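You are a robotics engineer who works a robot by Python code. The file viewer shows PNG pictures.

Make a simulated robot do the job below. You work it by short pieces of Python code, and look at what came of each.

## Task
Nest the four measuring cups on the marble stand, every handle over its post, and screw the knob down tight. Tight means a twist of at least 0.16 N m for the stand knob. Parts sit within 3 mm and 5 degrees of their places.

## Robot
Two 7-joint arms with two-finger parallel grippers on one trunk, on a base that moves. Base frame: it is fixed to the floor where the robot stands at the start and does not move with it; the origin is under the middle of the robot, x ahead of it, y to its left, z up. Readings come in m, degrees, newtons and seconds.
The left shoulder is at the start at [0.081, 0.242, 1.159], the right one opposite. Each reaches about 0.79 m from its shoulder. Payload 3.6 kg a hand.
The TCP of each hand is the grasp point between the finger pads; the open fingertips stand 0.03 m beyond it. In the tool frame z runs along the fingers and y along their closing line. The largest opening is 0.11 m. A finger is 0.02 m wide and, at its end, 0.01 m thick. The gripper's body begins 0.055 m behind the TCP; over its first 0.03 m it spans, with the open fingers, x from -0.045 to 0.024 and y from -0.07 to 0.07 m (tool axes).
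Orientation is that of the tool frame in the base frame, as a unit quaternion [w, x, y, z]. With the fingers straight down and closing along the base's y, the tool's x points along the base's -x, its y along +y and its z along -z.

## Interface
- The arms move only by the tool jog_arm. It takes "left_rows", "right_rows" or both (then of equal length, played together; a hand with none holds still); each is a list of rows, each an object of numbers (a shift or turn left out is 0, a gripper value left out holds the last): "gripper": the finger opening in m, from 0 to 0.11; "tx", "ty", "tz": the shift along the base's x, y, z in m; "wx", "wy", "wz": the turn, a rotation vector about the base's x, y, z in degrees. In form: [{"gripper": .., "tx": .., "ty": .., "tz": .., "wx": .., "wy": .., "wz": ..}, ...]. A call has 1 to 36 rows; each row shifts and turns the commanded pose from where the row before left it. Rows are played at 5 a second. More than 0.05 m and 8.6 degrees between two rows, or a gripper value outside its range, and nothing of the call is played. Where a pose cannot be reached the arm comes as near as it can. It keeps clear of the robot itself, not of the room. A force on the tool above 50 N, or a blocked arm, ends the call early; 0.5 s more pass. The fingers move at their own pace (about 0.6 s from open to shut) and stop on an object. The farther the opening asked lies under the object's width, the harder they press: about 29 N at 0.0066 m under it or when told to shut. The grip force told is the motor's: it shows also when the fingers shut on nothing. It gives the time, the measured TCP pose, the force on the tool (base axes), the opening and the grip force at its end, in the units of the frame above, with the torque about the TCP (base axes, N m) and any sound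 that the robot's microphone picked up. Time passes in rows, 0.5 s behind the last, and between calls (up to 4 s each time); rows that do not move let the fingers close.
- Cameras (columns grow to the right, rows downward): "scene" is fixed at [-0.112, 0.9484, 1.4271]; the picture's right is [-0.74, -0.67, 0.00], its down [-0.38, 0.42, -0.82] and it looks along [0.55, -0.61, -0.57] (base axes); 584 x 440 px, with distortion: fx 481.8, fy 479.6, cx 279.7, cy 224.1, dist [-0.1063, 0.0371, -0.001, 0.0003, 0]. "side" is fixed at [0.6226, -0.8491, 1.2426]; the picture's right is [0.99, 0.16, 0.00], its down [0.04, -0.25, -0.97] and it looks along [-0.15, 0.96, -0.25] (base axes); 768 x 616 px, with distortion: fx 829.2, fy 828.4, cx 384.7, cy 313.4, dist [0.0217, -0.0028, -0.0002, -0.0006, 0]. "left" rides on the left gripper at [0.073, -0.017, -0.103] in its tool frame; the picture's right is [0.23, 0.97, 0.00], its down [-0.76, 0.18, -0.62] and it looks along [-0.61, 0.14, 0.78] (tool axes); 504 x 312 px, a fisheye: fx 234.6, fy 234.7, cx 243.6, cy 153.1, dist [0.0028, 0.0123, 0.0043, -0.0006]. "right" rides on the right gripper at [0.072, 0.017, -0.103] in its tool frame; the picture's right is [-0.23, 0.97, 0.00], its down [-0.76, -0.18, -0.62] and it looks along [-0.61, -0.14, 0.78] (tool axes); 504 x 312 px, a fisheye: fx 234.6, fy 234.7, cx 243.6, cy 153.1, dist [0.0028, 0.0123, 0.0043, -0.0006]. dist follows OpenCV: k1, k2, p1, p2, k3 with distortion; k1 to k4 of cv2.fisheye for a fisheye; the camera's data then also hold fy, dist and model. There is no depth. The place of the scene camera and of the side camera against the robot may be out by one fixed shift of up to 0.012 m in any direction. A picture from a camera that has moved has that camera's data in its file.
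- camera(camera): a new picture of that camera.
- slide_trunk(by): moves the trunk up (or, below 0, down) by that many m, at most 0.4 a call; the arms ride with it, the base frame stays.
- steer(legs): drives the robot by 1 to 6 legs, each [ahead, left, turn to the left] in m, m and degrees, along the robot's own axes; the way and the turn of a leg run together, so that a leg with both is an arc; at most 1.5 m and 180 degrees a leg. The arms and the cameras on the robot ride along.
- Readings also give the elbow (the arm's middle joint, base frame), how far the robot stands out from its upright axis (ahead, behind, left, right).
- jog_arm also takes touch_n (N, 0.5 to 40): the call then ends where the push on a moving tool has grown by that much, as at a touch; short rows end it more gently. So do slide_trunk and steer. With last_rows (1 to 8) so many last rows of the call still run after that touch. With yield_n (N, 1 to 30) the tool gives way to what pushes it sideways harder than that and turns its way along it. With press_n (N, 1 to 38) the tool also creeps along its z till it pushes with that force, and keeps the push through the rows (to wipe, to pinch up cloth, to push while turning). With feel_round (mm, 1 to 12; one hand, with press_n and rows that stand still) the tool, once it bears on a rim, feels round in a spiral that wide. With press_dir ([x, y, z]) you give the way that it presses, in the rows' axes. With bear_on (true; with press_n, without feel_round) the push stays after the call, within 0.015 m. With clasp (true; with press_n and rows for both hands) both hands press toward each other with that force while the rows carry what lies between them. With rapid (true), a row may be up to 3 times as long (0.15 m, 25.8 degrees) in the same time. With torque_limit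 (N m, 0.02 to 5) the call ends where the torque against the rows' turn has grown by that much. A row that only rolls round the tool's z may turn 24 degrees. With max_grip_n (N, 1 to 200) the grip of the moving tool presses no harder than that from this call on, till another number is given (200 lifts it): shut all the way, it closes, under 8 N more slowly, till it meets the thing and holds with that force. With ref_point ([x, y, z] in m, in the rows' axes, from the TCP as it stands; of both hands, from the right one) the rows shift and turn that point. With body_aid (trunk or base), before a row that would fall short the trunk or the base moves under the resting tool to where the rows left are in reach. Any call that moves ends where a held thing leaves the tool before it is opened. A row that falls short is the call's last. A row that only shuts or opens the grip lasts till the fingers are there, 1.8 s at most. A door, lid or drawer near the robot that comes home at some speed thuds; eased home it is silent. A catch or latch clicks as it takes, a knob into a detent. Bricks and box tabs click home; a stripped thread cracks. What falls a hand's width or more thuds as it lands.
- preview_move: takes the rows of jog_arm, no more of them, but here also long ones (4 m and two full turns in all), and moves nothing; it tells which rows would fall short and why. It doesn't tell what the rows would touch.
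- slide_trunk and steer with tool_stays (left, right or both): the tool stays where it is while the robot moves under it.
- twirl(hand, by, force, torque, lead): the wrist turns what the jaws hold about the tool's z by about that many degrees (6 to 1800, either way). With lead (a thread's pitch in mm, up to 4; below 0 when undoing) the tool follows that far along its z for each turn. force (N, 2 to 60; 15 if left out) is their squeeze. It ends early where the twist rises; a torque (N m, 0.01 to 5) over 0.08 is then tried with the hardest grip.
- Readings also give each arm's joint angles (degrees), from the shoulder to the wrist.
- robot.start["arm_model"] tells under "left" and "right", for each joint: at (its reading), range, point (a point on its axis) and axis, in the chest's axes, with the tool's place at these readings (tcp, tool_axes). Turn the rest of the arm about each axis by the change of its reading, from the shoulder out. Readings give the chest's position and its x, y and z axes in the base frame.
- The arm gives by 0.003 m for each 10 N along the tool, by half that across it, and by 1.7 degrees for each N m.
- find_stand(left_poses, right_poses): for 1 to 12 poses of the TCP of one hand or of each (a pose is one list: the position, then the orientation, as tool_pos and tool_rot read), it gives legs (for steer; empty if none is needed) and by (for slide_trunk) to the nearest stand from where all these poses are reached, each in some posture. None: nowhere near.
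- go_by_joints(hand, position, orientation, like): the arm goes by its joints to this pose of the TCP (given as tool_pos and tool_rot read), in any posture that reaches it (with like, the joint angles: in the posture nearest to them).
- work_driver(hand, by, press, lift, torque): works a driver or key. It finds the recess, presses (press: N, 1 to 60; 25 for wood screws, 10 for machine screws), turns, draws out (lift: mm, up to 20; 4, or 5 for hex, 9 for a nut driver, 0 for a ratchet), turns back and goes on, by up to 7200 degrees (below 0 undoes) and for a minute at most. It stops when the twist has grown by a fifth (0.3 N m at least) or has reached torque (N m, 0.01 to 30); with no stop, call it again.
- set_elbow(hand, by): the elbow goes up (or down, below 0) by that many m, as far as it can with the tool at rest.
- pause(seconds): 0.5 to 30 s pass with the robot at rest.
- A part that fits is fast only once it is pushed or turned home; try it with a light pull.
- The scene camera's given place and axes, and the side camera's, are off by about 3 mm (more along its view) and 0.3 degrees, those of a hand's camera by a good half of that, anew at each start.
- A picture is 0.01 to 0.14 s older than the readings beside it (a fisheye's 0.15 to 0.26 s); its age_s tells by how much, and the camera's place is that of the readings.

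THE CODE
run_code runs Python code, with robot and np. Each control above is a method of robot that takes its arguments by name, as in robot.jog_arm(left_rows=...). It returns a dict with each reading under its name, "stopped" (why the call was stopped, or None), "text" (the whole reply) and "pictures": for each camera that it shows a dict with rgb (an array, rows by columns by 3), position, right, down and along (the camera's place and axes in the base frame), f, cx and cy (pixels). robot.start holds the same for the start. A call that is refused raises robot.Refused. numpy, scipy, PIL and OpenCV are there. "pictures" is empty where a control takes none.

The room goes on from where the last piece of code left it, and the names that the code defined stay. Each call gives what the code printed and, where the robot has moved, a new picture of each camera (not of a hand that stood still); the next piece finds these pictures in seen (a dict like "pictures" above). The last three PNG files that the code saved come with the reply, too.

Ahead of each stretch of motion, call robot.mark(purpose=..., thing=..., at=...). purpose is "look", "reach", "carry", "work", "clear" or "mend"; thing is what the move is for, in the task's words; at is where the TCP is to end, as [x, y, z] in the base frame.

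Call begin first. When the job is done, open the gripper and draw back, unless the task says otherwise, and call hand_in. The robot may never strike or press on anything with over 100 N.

Request:
begin()

```text
The code runs in /workdir/runs/start0.
clock: 0.0
left_tool_pos: [0.29, 0.3721, 1.141]
left_tool_rot: [0.0, 0.001, 1.0, 0.0]
left_ft_force: [-0.4, 0.2, -0.4]
left_wrist_torque: [0.01, -0.02, -0.02]
left_opening: 0.1099
left_finger_force: 0.0
left_joint angles: [33.8, 136.0, -9.3, 131.6, 162.6, -92.9, 50.2]
left_elbow: [0.0143, 0.4632, 1.372]
right_tool_pos: [0.408, 0.0513, 1.1436]
right_tool_rot: [0.0, 0.001, 1.0, -0.001]
right_ft_force: [0.0, 0.5, -0.6]
right_wrist_torque: [-0.01, -0.01, -0.01]
right_opening: 0.11
right_finger_force: 0.0
right_joint angles: [128.0, 3.6, -90.1, 88.0, -99.1, 113.2, -132.1]
right_elbow: [0.3571, -0.2338, 1.3074]
trunk travel left (down, up): [-0.275, 0.488]
robot x, y, heading: [-0.002, -0.0012, -0.1]
stands out: [0.468, 0.27, 0.539, 0.303]
chest position: [0.0619, 0.0004, 1.1619]
chest axes: [[0.9853, 0.0, -0.1711], [0.0, 1.0, -0.0002], [0.1711, 0.0002, 0.9853]]
at 0 s; pictures: scene, right, left, side
```

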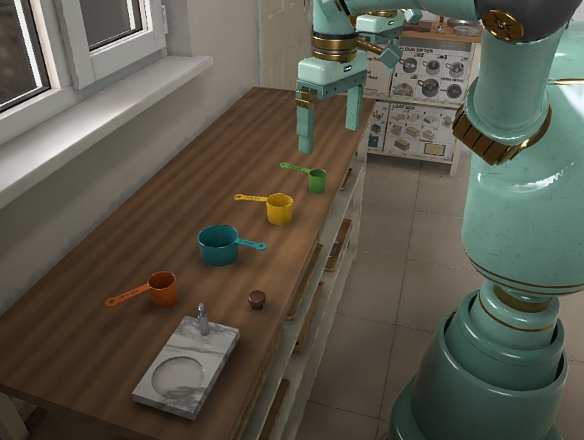

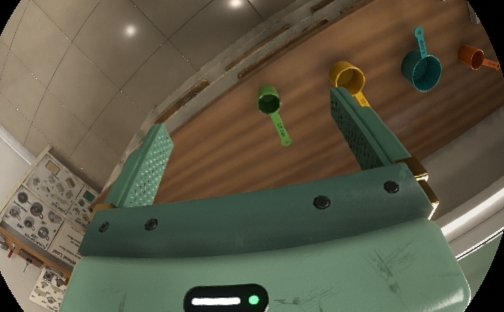

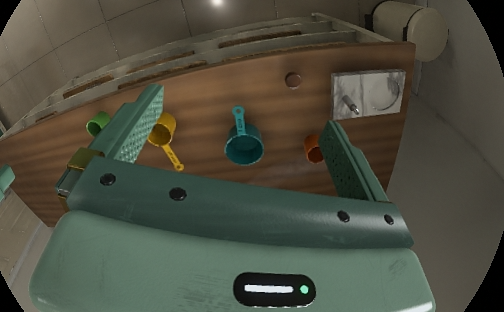

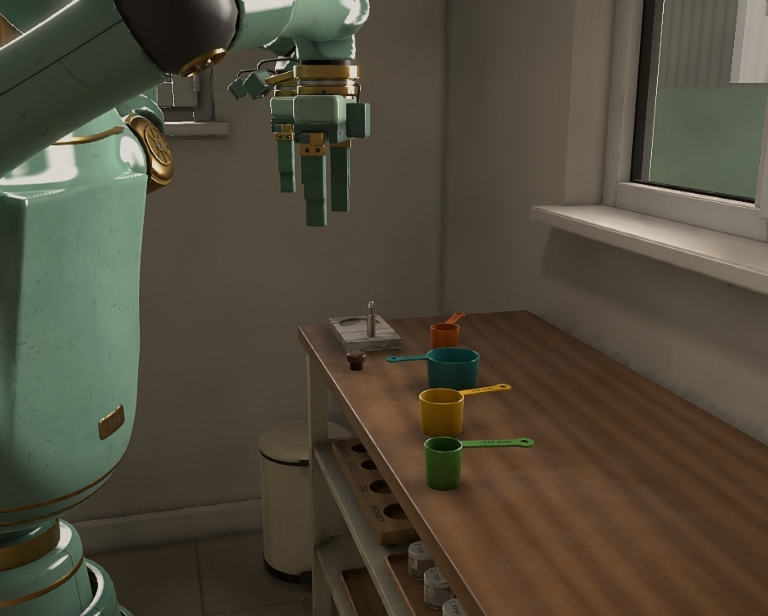

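```python
import cv2, os
from PIL import Image
print(robot.start.keys())
P=robot.start['pictures']
for k,v in P.items():
    print(k,{a:(b if a!='rgb' else b.shape) for a,b in v.items()})
print(robot.start['arm_model'])
print(robot.start['text'])
def crop(p,box,s,name):
    im=Image.fromarray(p['rgb'] if isinstance(p,dict) else p).crop(box)
    im=im.resize((int(im.width*s),int(im.height*s)),Image.BICUBIC); im.save(name)
crop(P['scene'],(90,140,350,430),4,'a.png')
crop(P['side'],(310,280,550,500),5,'b.png')
crop(P['left'],(70,40,430,200),4,'c.png')
```

```text
dict_keys(['stopped', 'text', 'clock', 'left_tool_pos', 'left_tool_rot', 'left_ft_force', 'left_wrist_torque', 'left_opening', 'left_finger_force', 'left_joint angles', 'left_elbow', 'right_tool_pos', 'right_tool_rot', 'right_ft_force', 'right_wrist_torque', 'right_opening', 'right_finger_force', 'right_joint angles', 'right_elbow', 'trunk travel left (down, up)', 'robot x, y, heading', 'stands out', 'chest position', 'chest axes', 'pictures', 'arm_model'])
scene {'position': array([-0.112 ,  0.9484,  1.4271]), 'right': array([-0.7441, -0.6681,  0.    ]), 'down': array([-0.3779,  0.4209, -0.8246]), 'along': array([ 0.5509, -0.6136, -0.5657]), 'f': 481.8, 'cx': 279.7, 'cy': 224.1, 'fy': 479.6, 'dist': array([-0.1063,  0.0371, -0.001 ,  0.0003,  0.    ]), 'model': 'radial', 'age_s': 0.038, 'rgb': (440, 584, 3)}
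right {'position': array([0.3373, 0.07  , 1.2457]), 'right': array([ 2.276e-01,  9.737e-01, -7.000e-04]), 'down': array([ 0.7624, -0.1777,  0.6222]), 'along': array([ 0.6057, -0.1421, -0.7829]), 'f': 234.6, 'cx': 243.6, 'cy': 153.1, 'fy': 234.7, 'dist': array([ 0.0028,  0.0123,  0.0043, -0.0006]), 'model': 'fisheye', 'age_s': 0.184, 'rgb': (312, 504, 3)}
left {'position': array([0.2167, 0.3542, 1.2432]), 'right': array([-0.2259,  0.9742, -0.001 ]), 'down': array([0.7614, 0.1772, 0.6235]), 'along': array([ 0.6076,  0.14  , -0.7818]), 'f': 234.6, 'cx': 243.6, 'cy': 153.1, 'fy': 234.7, 'dist': array([ 0.0028,  0.0123,  0.0043, -0.0006]), 'model': 'fisheye', 'age_s': 0.193, 'rgb': (312, 504, 3)}
side {'position': array([ 0.6226, -0.8491,  1.2426]), 'right': array([0.9878, 0.1558, 0.    ]), 'down': array([ 0.0393, -0.2491, -0.9677]), 'along': array([-0.1508,  0.9559, -0.2522]), 'f': 829.2, 'cx': 384.7, 'cy': 313.4, 'fy': 828.4, 'dist': array([ 0.0217, -0.0028, -0.0002, -0.0006,  0.    ]), 'model': 'radial', 'age_s': 0.049, 'rgb': (616, 768, 3)}
{'left': {'at': [33.85, 135.96, -9.27, 131.62, 162.62, -92.86, 50.2], 'range': [[-66.0, 170.0], [-23.0, 147.0], [-147.0, 147.0], [2.0, 144.0], [-164.0, 164.0], [-164.0, 164.0], [-172.0, 172.0]], 'point': [[0.0194, 0.1735, 0.0002], [0.0194, 0.2415, 0.0002], [-0.0181, 0.3065, 0.0561], [-0.0798, 0.4617, 0.1998], [0.0138, 0.4445, 0.2166], [0.195, 0.3711, 0.2059], [0.2045, 0.3711, 0.1517]], 'axis': [[0.0, -1.0, -0.0002], [0.8303, -0.0001, 0.5573], [0.4006, -0.6951, -0.597], [0.2486, 0.7096, -0.6593], [-0.9254, 0.3751, 0.0548], [-0.7423, -0.5531, 0.3783], [-0.1716, -0.0001, 0.9852]], 'slides': [False, False, False, False, False, False, False], 'tcp': [0.2276, 0.3711, 0.0187], 'tool_axes': [[-0.9852, 0.0019, -0.1716], [0.0019, 1.0, 0.0005], [0.1716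, 0.0001, -0.9852]]}, 'right': {'at': [127.96, 3.55, -90.06, 87.96, -99.14, 113.17, -132.15], 'range': [[-66.0, 170.0], [-23.0, 147.0], [-147.0, 147.0], [2.0, 144.0], [-164.0, 164.0], [-164.0, 164.0], [-172.0, 172.0]], 'point': [[0.0195, -0.1739, 0.0002], [0.0195, -0.2419, 0.0002], [0.0931, -0.2477, 0.0576], [0.2664, -0.2322, 0.1929], [0.2964, -0.1433, 0.2162], [0.3115, 0.0516, 0.2278], [0.3209, 0.0516, 0.1736]], 'axis': [[0.0, -1.0, -0.0002], [0.6154, 0.0002, -0.7882], [0.7867, -0.0621, 0.6142], [-0.6153, 0.0009, 0.7883], [0.0774, 0.9952, 0.0593], [-0.5472, 0.581, -0.6025], [0.171, 0.0002, -0.9853]], 'slides': [False, False, False, False, False, False, False], 'tcp': [0.344, 0.0516, 0.0406], 'tool_axes': [[-0.9853, -0.0003, -0.171], [-0.0004, 1.0, 0.0002], [0.171, 0.0002, -0.9853]]}}
clock: 0.0
left_tool_pos: [0.29, 0.3721, 1.141]
left_tool_rot: [0.0, 0.001, 1.0, 0.0]
left_ft_force: [-0.4, 0.2, -0.4]
left_wrist_torque: [0.01, -0.02, -0.02]
left_opening: 0.1099
left_finger_force: 0.0
left_joint angles: [33.8, 136.0, -9.3, 131.6, 162.6, -92.9, 50.2]
left_elbow: [0.0143, 0.4632, 1.372]
right_tool_pos: [0.408, 0.0513, 1.1436]
right_tool_rot: [0.0, 0.001, 1.0, -0.001]
right_ft_force: [0.0, 0.5, -0.6]
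right_wrist_torque: [-0.01, -0.01, -0.01]
right_opening: 0.11
right_finger_force: 0.0
right_joint angles: [128.0, 3.6, -90.1, 88.0, -99.1, 113.2, -132.1]
right_elbow: [0.3571, -0.2338, 1.3074]
trunk travel left (down, up): [-0.275, 0.488]
robot x, y, heading: [-0.002, -0.0012, -0.1]
stands out: [0.468, 0.27, 0.539, 0.303]
chest position: [0.0619, 0.0004, 1.1619]
chest axes: [[0.9853, 0.0, -0.1711], [0.0, 1.0, -0.0002], [0.1711, 0.0002, 0.9853]]
at 0 s; pictures: a.png, b.png, c.png
```

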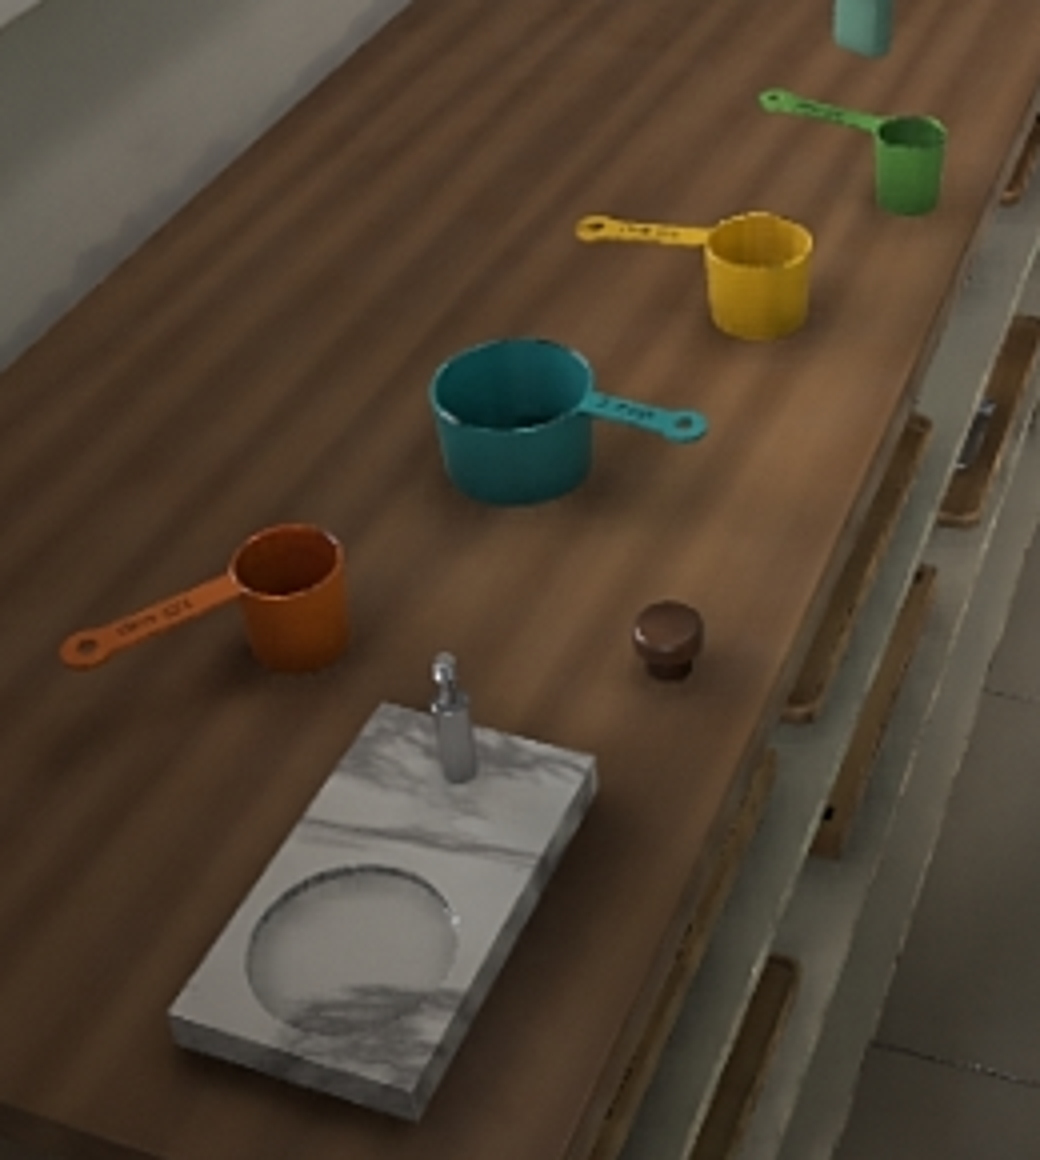

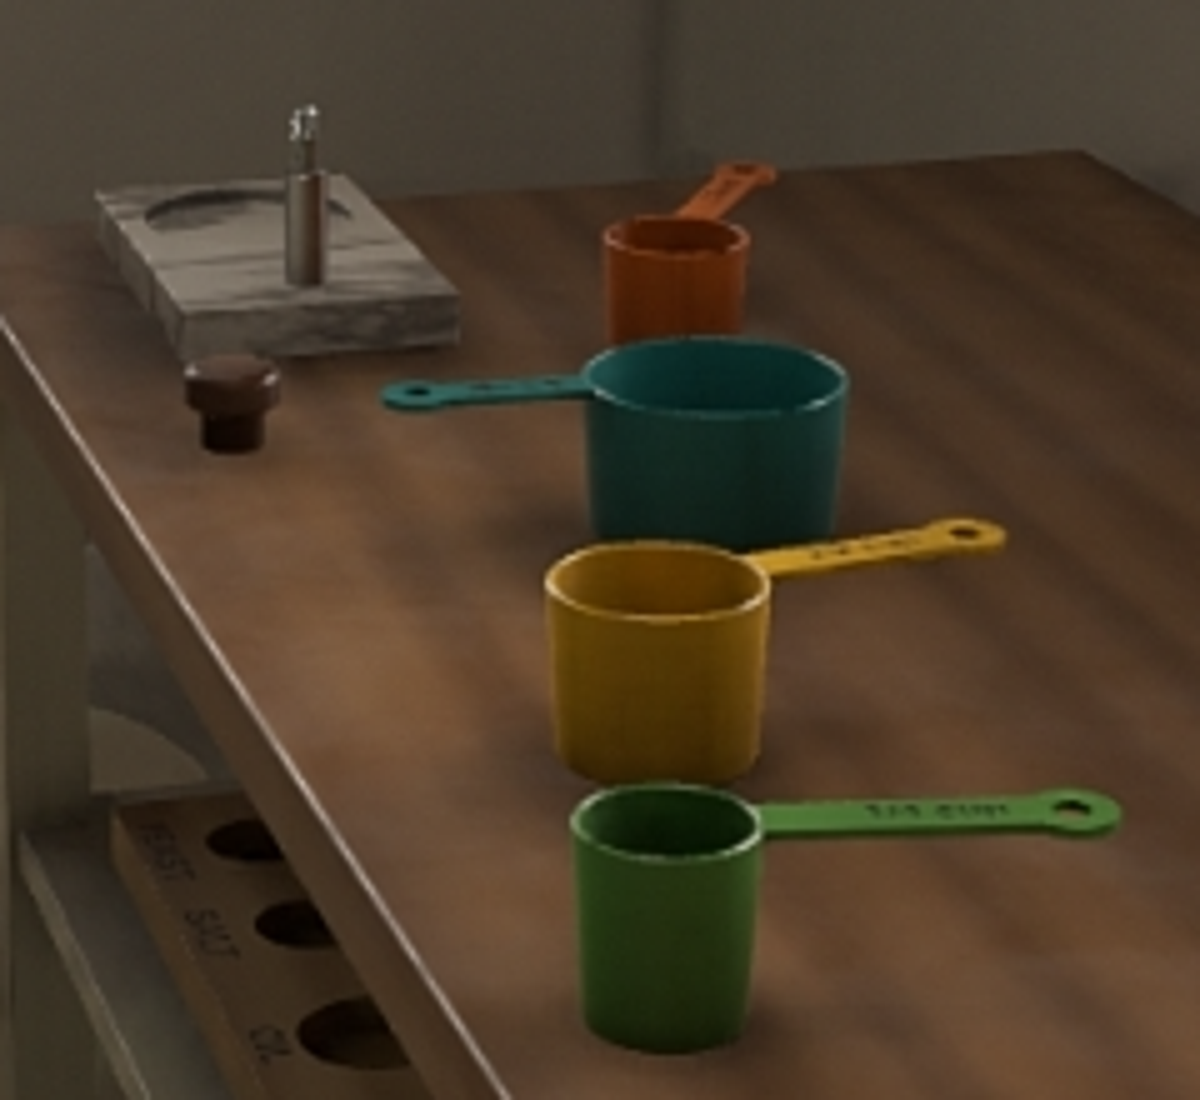

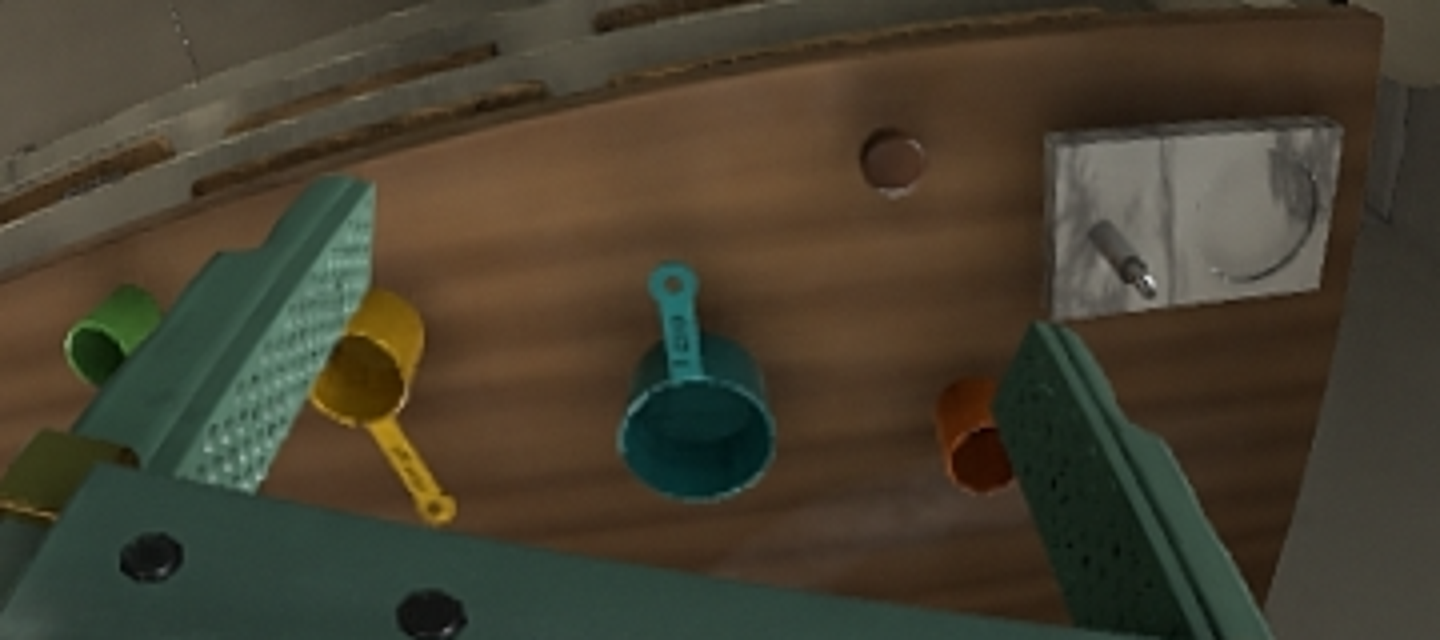

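```python
from scipy.spatial.transform import Rotation as Rot
from scipy.optimize import least_squares
import time
def snap(name,n=6):
    acc=None
    for i in range(n):
        r=robot.camera(camera=name); p=r['pictures'][name]
        acc=p['rgb'].astype(float) if acc is None else acc+p['rgb']
    p=dict(p); p['f32']=acc/n; p['rgb']=np.clip(acc/n+.5,0,255).astype(np.uint8); p['clock']=r.get('clock')
    return p
def Rm(p): return np.array([p['right'],p['down'],p['along']])
def proj(p,X):
    X=np.atleast_2d(np.array(X,float)); c=(X-p['position'])@Rm(p).T
    d=p['dist']
    if p['model']=='fisheye':
        r=np.hypot(c[:,0],c[:,1]); th=np.arctan2(r,c[:,2])
        td=th*(1+d[0]*th**2+d[1]*th**4+d[2]*th**6+d[3]*th**8)
        x=c[:,0]/np.maximum(r,1e-12)*td; y=c[:,1]/np.maximum(r,1e-12)*td
    else:
        a=c[:,0]/c[:,2]; b=c[:,1]/c[:,2]; r2=a*a+b*b
        k=1+d[0]*r2+d[1]*r2**2+d[4]*r2**3
        x=a*k+2*d[2]*a*b+d[3]*(r2+2*a*a); y=b*k+d[2]*(r2+2*b*b)+2*d[3]*a*b
    return np.c_[p['f']*x+p['cx'],p['fy']*y+p['cy']]
def ray(p,uv):
    uv=np.atleast_2d(np.array(uv,float))
    x=(uv[:,0]-p['cx'])/p['f']; y=(uv[:,1]-p['cy'])/p['fy']; d=p['dist']
    if p['model']=='fisheye':
        td=np.hypot(x,y); th=td.copy()
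        for i in range(30): th=td/(1+d[0]*th**2+d[1]*th**4+d[2]*th**6+d[3]*th**8)
        s=np.sin(th)/np.maximum(td,1e-12); c=np.c_[x*s,y*s,np.cos(th)]
    else:
        a=x.copy(); b=y.copy()
        for i in range(30):
            r2=a*a+b*b; k=1+d[0]*r2+d[1]*r2**2+d[4]*r2**3
            a,b=(x-(2*d[2]*a*b+d[3]*(r2+2*a*a)))/k,(y-(d[2]*(r2+2*b*b)+2*d[3]*a*b))/k
        c=np.c_[a,b,np.ones_like(a)]; c/=np.linalg.norm(c,axis=1)[:,None]
    return c@Rm(p)
def onz(p,uv,z):
    d=ray(p,uv); t=(z-p['position'][2])/d[:,2]; return p['position']+d*t[:,None]
def tri(obs):
    A=np.zeros((3,3)); b=np.zeros(3)
    for p,uv in obs:
        d=ray(p,uv)[0]; M=np.eye(3)-np.outer(d,d); A+=M; b+=M@p['position']
    X=np.linalg.solve(A,b)
    return X,[np.round(proj(p,X)[0]-uv,1) for p,uv in obs]
def zoom(p,box,s,name,gain=1.0,pts=None,lines=None,grid=10):
    x0,y0,x1,y1=box
    a=(p['f32'] if 'f32' in p else p['rgb'].astype(float))[y0:y1,x0:x1]
    a=np.clip((a/255*gain),0,1)**0.85*255
    im=cv2.resize(a.astype(np.float32),None,fx=s,fy=s,interpolation=cv2.INTER_CUBIC).clip(0,255).astype(np.uint8).copy()
    T=lambda q:(np.atleast_2d(q)-[x0,y0]+.5)*s-.5
    if grid:
        for x in range((x0//grid+1)*grid,x1,grid):
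            X=int(round(T([x,0])[0,0])); cv2.line(im,(X,0),(X,8),(255,255,255),1); cv2.putText(im,str(x),(X-12,20),0,.38,(255,255,255),1)
            for y in range((y0//grid+1)*grid,y1,grid):
                q=np.round(T([x,y])[0]).astype(int); cv2.circle(im,tuple(int(v) for v in q),1,(255,255,255),-1)
        for y in range((y0//grid+1)*grid,y1,grid):
            Y=int(round(T([0,y])[0,1])); cv2.line(im,(0,Y),(8,Y),(255,255,255),1); cv2.putText(im,str(y),(10,Y+4),0,.38,(255,255,255),1)
    if lines is not None:
        for L in lines:
            cv2.polylines(im,[np.round(T(L)*16).astype(np.int32)],False,(255,0,255),1,cv2.LINE_AA,4)
    if pts is not None:
        for q in T(pts): cv2.drawMarker(im,(int(round(q[0])),int(round(q[1]))),(255,0,0),cv2.MARKER_CROSS,9,1)
    if name: Image.fromarray(im).save(name)
    return im
t=time.time()
S0={k:snap(k,6) for k in ['scene','side','left','right']}
print(time.time()-t,[S0[k]['clock'] for k in S0])
for k in S0: print(k,S0[k]['position'],np.abs(S0[k]['f32']-P[k]['rgb']).mean())
zoom(S0['scene'],(95,260,280,430),7,'a.png',1.3)
zoom(S0['scene'],(185,150,340,275),8,'b.png',1.3)
zoom(S0['side'],(320,290,545,500),6,'c.png',1.5)
```

```text
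15.295729398727417 [None, None, None, None]
scene [-0.112   0.9484  1.4271] 0.6571502698215028
side [ 0.6226 -0.8491  1.2426] 0.9948207897426646
left [0.2167 0.3542 1.2432] 1.3366568166915387
right [0.3373 0.07   1.2457] 8.622601806629586
at 0 s; pictures: a.png, b.png, c.png
```

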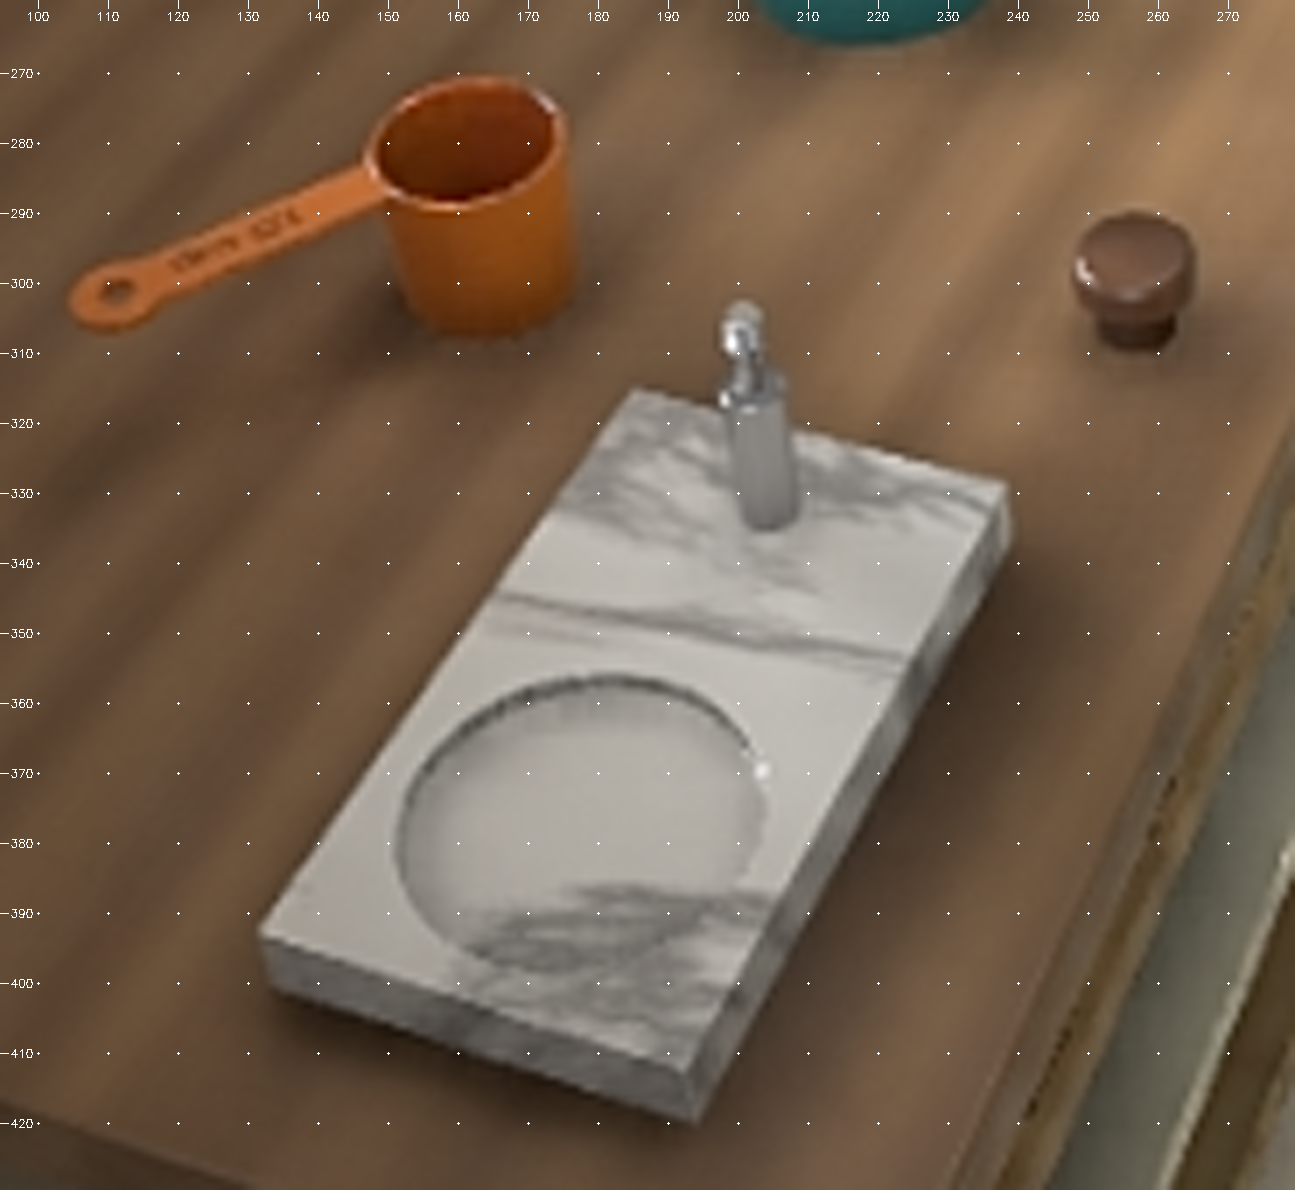

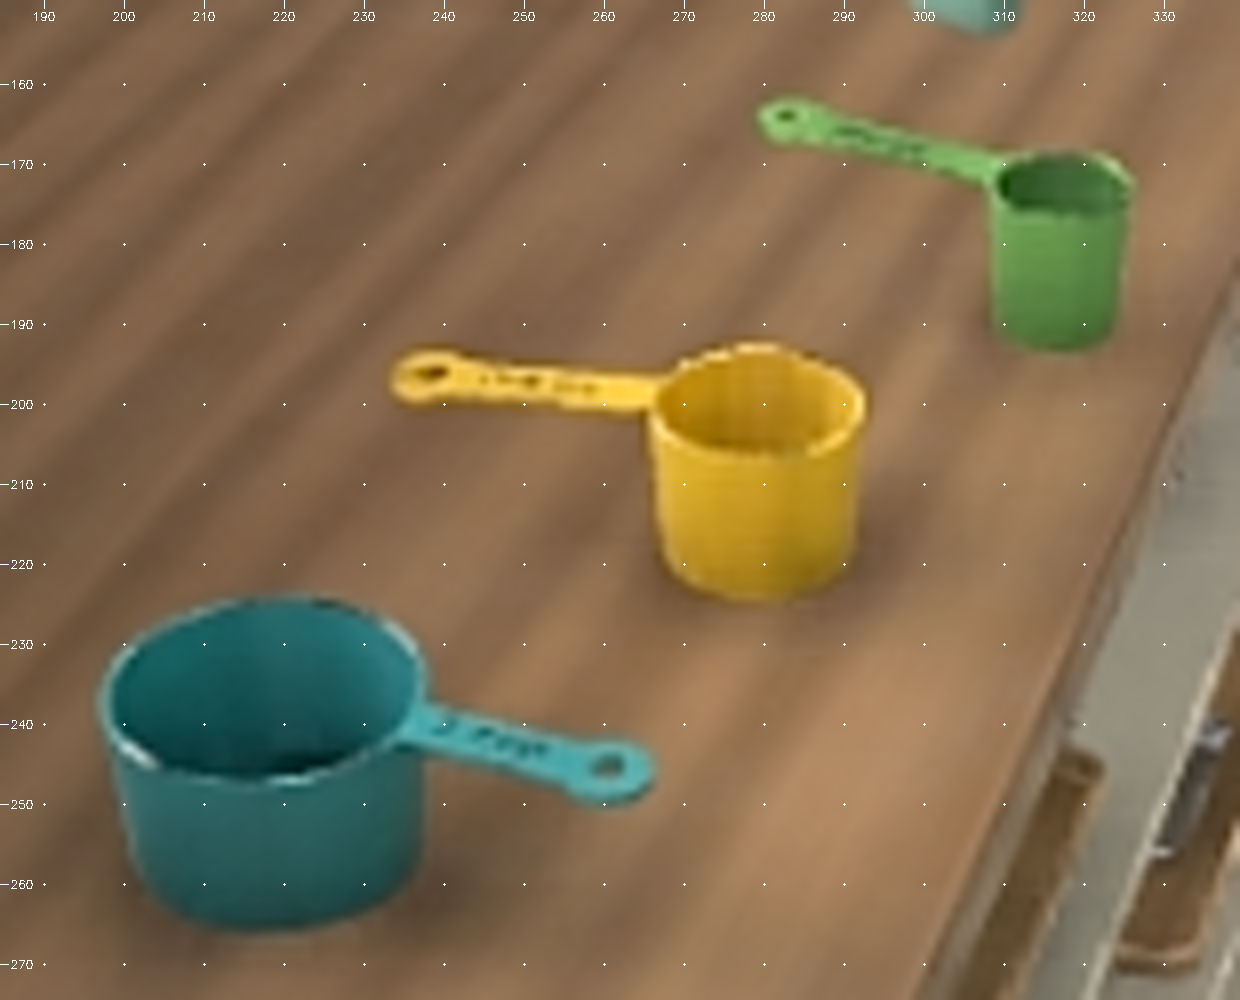

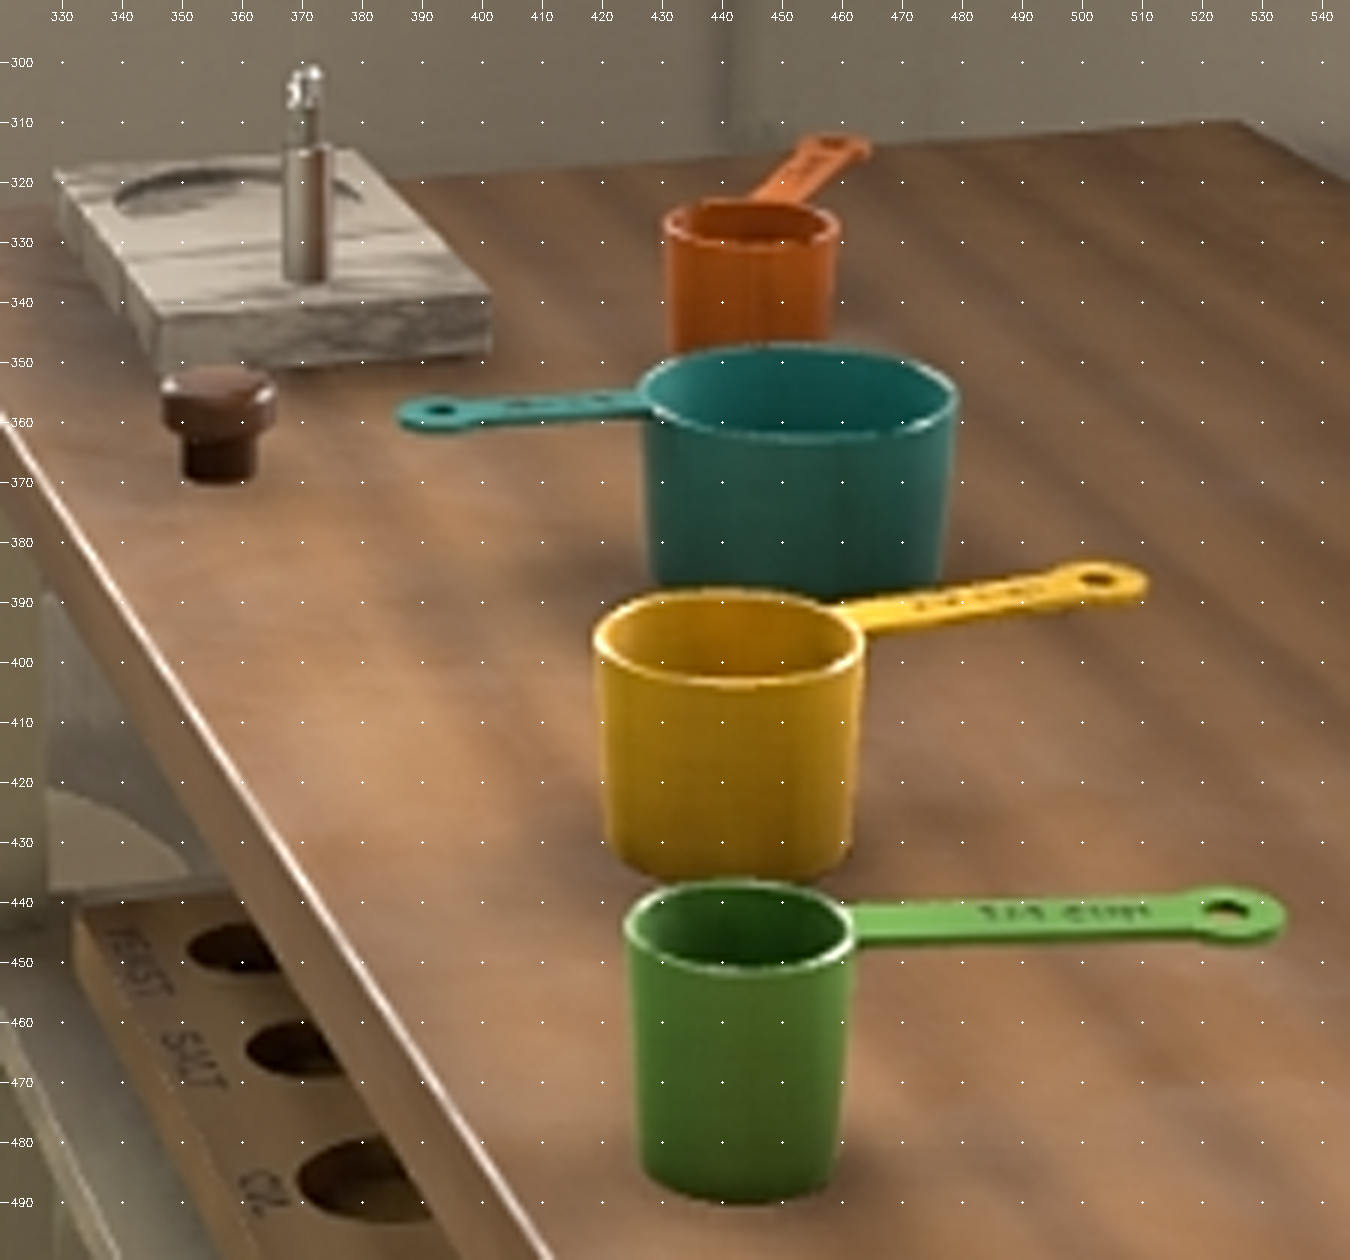

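```python
zoom(S0['left'],(270,55,420,175),9,'a.png',1.5)
zoom(S0['left'],(80,95,275,180),7,'b.png',1.5)
zoom(S0['right'],(245,10,504,160),6,'c.png',1.5)
```

```text
at 0 s; pictures: a.png, b.png, c.png
```

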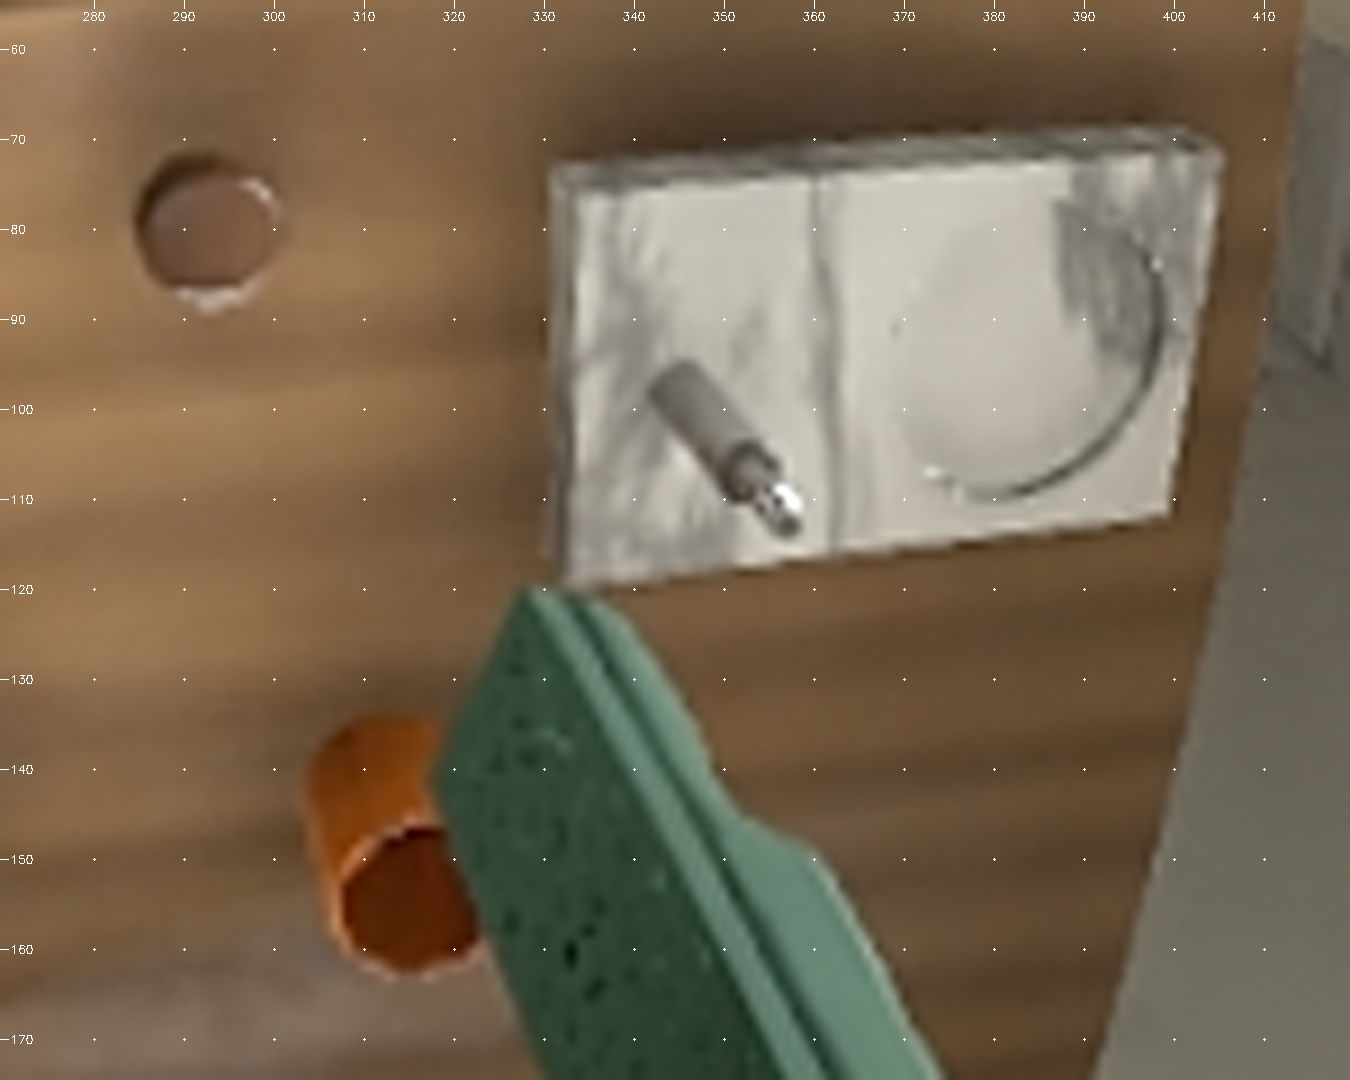

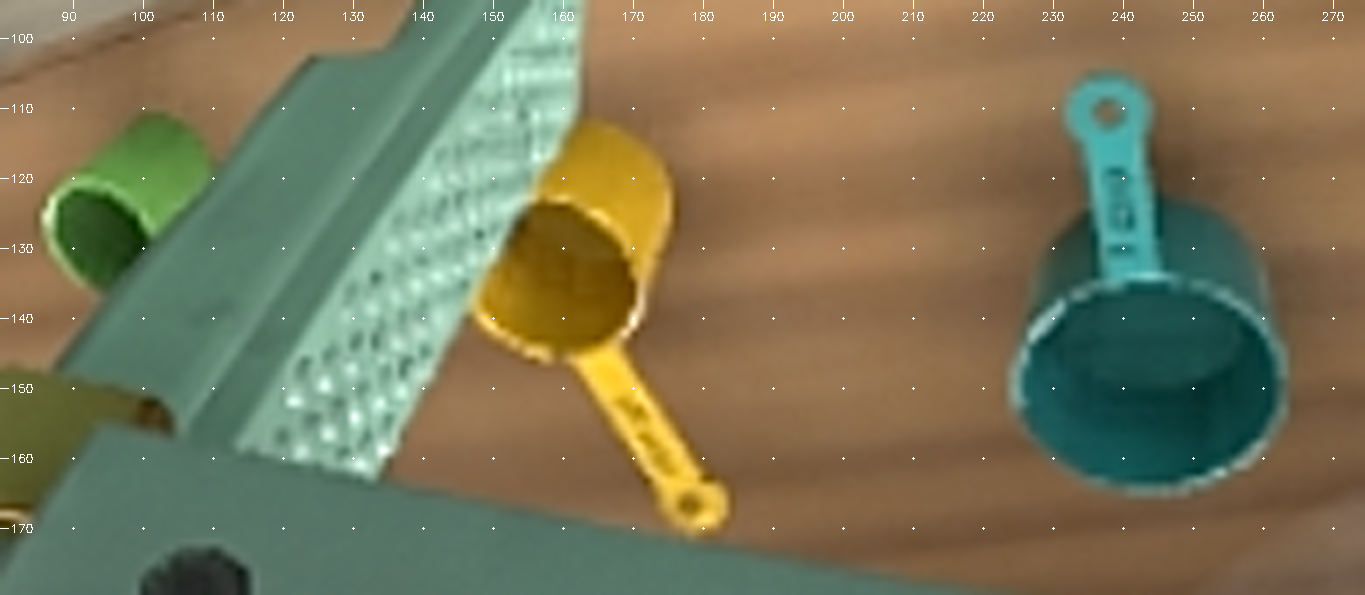

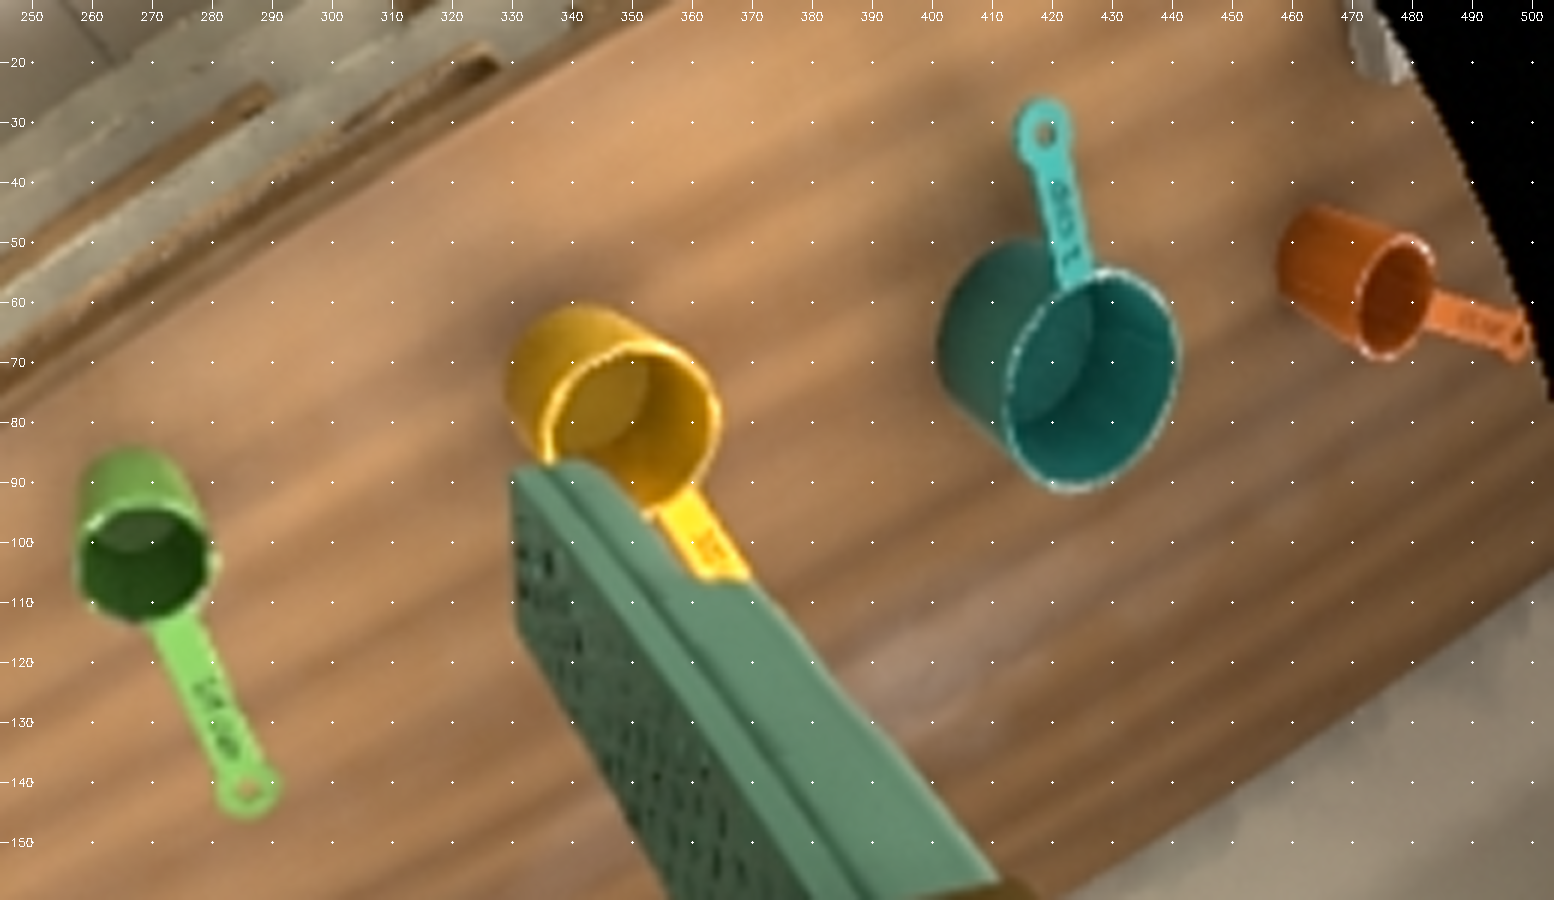

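```python
def Z(x0,y0,s): return lambda X,Y:np.array([x0+(X+.5)/s-.5,y0+(Y+.5)/s-.5])
sa=Z(95,260,7); sb=Z(185,150,8); sd=Z(320,290,6); la=Z(270,55,9); lb=Z(80,95,7); ra=Z(245,10,6)
OB={
'o_hole':dict(scene=sa(116,292),side=sd(832,143),right=ra(1517,335)),
'o_rim':dict(scene=sa(467,142),side=sd(752,224),left=la(415,900),right=ra(1396,296)),
't_hole':dict(scene=sb(608,767),side=sd(441,410),left=lb(1108,112),right=ra(1045,133)),
't_rim':dict(scene=sb(264,688),side=sd(798,392),left=lb(1149,385),right=ra(1094,380)),
'y_hole':dict(scene=sb(432,373),side=sd(1097,579),left=lb(692,505)),
'y_rim':dict(scene=sb(757,400),side=sd(729,637),left=lb(556,279),right=ra(631,427)),
'g_hole':dict(scene=sb(787,116),side=sd(1227,910),right=ra(248,790)),
'g_rim':dict(scene=sb(1062,184),side=sd(741,925),right=ra(144,563)),
'knob':dict(scene=sa(1135,252),side=sd(219,381),left=la(213,233)),
'post':dict(scene=sa(742,311),side=sd(305,68),left=la(789,524)),
'A':dict(scene=sa(636,388),side=sd(492,291),left=la(567,588)),
'B':dict(scene=sa(1006,484),side=sd(163,315),left=la(574,195)),
'C':dict(scene=sa(689,1070),side=sd(54,169),left=la(1222,154)),
'D':dict(scene=sa(259,930),side=sd(353,148),left=la(1170,514)),
}
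for k,o in OB.items():
    X,e=tri([(S0[c],uv) for c,uv in o.items()]); print(k,X.round(4),e)
def adj(p,d):
    q=dict(p); R=Rm(p)
    q['position']=p['position']+np.asarray(d[:3])@R
    R2=Rot.from_rotvec(d[3:6]).as_matrix().T@R
    q['right'],q['down'],q['along']=R2
    return q
cams=['scene','side','left','right']; keys=list(OB)
X0=np.array([tri([(S0[c],uv) for c,uv in OB[k].items()])[0] for k in keys])
def res(v):
    D=v[:24].reshape(4,6); sh=v[24:27]; X=v[27:].reshape(-1,3); r=[]
    C={c:adj(S0[c],D[i]) for i,c in enumerate(cams)}
    for c in cams[:2]: C[c]['position']=C[c]['position']+sh
    for k,x in zip(keys,X):
        for c,uv in OB[k].items(): r+=list((proj(C[c],x)[0]-uv)/0.4)
    for i in range(4):
        f=1 if i<2 else .55
        r+=list(D[i,:3]/(0.003*f))+list(D[i,3:]/(np.radians(.3)*f))
    r+=list(sh/0.006)
    return np.array(r)
s=least_squares(res,np.r_[np.zeros(27),X0.ravel()],x_scale=1e-3)
print(s.cost,len(s.fun)); D=s.x[:24].reshape(4,6); print((D[:,:3]*1000).round(1),np.degrees(D[:,3:]).round(2),s.x[24:27])
PT=dict(zip(keys,s.x[27:].reshape(-1,3)))
for k in PT: print(k,PT[k].round(4))
for c in 'toyg':
    d=PT[c+'_hole']-PT[c+'_rim']; print(c,np.linalg.norm(d[:2]),np.degrees(np.arctan2(d[1],d[0])),d[2])
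for a,b in ['AB','BC','CD','DA']:
    d=PT[b]-PT[a]; print(a,b,np.linalg.norm(d),np.degrees(np.arctan2(d[1],d[0])))
C0={c:adj(S0[c],D[i]) for i,c in enumerate(cams)}
for c in cams[:2]: C0[c]['position']=C0[c]['position']+s.x[24:27]
```

```text
o_hole [0.5201 0.692  0.8411] [array([-0.8, -0.3]), array([-1.1,  0.3]), array([-0.2,  0.4])]
o_rim [0.5015 0.5936 0.8393] [array([ 0.3, -0.3]), array([-2.1,  0.9]), array([1.5, 1.8]), array([-1.4,  0.5])]
t_hole [0.4357 0.3947 0.8401] [array([0.6, 0.3]), array([-2.6,  0.9]), array([0.8, 2.9]), array([-0.7,  0.2])]
t_rim [0.5279 0.4284 0.8385] [array([0.5, 0.3]), array([-2.5,  1.3]), array([1. , 2.5]), array([-0.8,  0.3])]
y_hole [0.6116 0.2866 0.8388] [array([ 0.4, -0.3]), array([-1.9,  2.2]), array([0.6, 1.7])]
y_rim [0.5269 0.237  0.8388] [array([0.5, 0.7]), array([-2.7,  1.2]), array([0.2, 1.8]), array([0.1, 1. ])]
g_hole [0.6428 0.0939 0.8394] [array([ 0.3, -0.3]), array([-1. ,  1.6]), array([0.8, 0.6])]
g_rim [0.5459 0.0717 0.8395] [array([-0.1, -0.2]), array([-1.9,  1.2]), array([0.6, 0.9])]
knob [0.3576 0.4871 0.815 ] [array([0.7, 0.2]), array([-2.6,  1.3]), array([0.5, 3.1])]
post [0.3622 0.6111 0.8778] [array([0.8, 0.7]), array([-1.9,  1.1]), array([0.2, 2.9])]
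A [0.4209 0.6062 0.8102] [array([0.2, 0.2]), array([-2. ,  1.3]), array([0.2, 2.1])]
B [0.3258 0.5654 0.8106] [array([0.8, 0.3]), array([-2.1,  1. ]), array([0.3, 2.8])]
C [0.2555 0.7271 0.8113] [array([0.4, 0.3]), array([-2. ,  0.8]), array([0.1, 2.2])]
D [0.35   0.7692 0.8116] [array([0.3, 0.9]), array([-2.1,  0.8]), array([-0.3,  2.3])]
18.882992330125145 119
[[ 1.3  0.3  0.3]
 [-0.3 -0.2 -0.4]
 [ 0.3  1.7 -0.8]
 [-0.2 -1.4  1.1]] [[ 0.02 -0.15  0.23]
 [ 0.03 -0.1   0.18]
 [-0.08 -0.03  0.04]
 [ 0.04 -0.09 -0.12]] [-0.00439451 -0.00522949 -0.00037674]
o_hole [0.5153 0.6868 0.8418]
o_rim [0.4979 0.59   0.8409]
t_hole [0.4324 0.3922 0.8415]
t_rim [0.5242 0.4256 0.8402]
y_hole [0.6071 0.2852 0.8407]
y_rim [0.5233 0.2351 0.8399]
g_hole [0.6373 0.0917 0.84  ]
g_rim [0.5411 0.0698 0.8399]
knob [0.3538 0.4849 0.8171]
post [0.3582 0.6079 0.8804]
A [0.4168 0.6032 0.8128]
B [0.3221 0.5629 0.8129]
C [0.2519 0.7237 0.8138]
D [0.3464 0.7651 0.8144]
t 0.09774814858353047 -160.0165958806124 0.0012718985370030467
o 0.09838729321336878 79.77248760899272 0.0009215196795966385
y 0.09762431076205266 30.879507521666824 0.0008113361943509201
g 0.09869304619338125 12.848589616105535 6.649726679419654e-05
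A B 0.10292477689160309 -156.9782870198502
B C 0.1754268230282987 113.57940148317515
C D 0.10313548580915746 23.635005854253855
D A 0.17653356200031017 -66.48998126998718
at 0 s; pictures: none, as the robot has not moved
```

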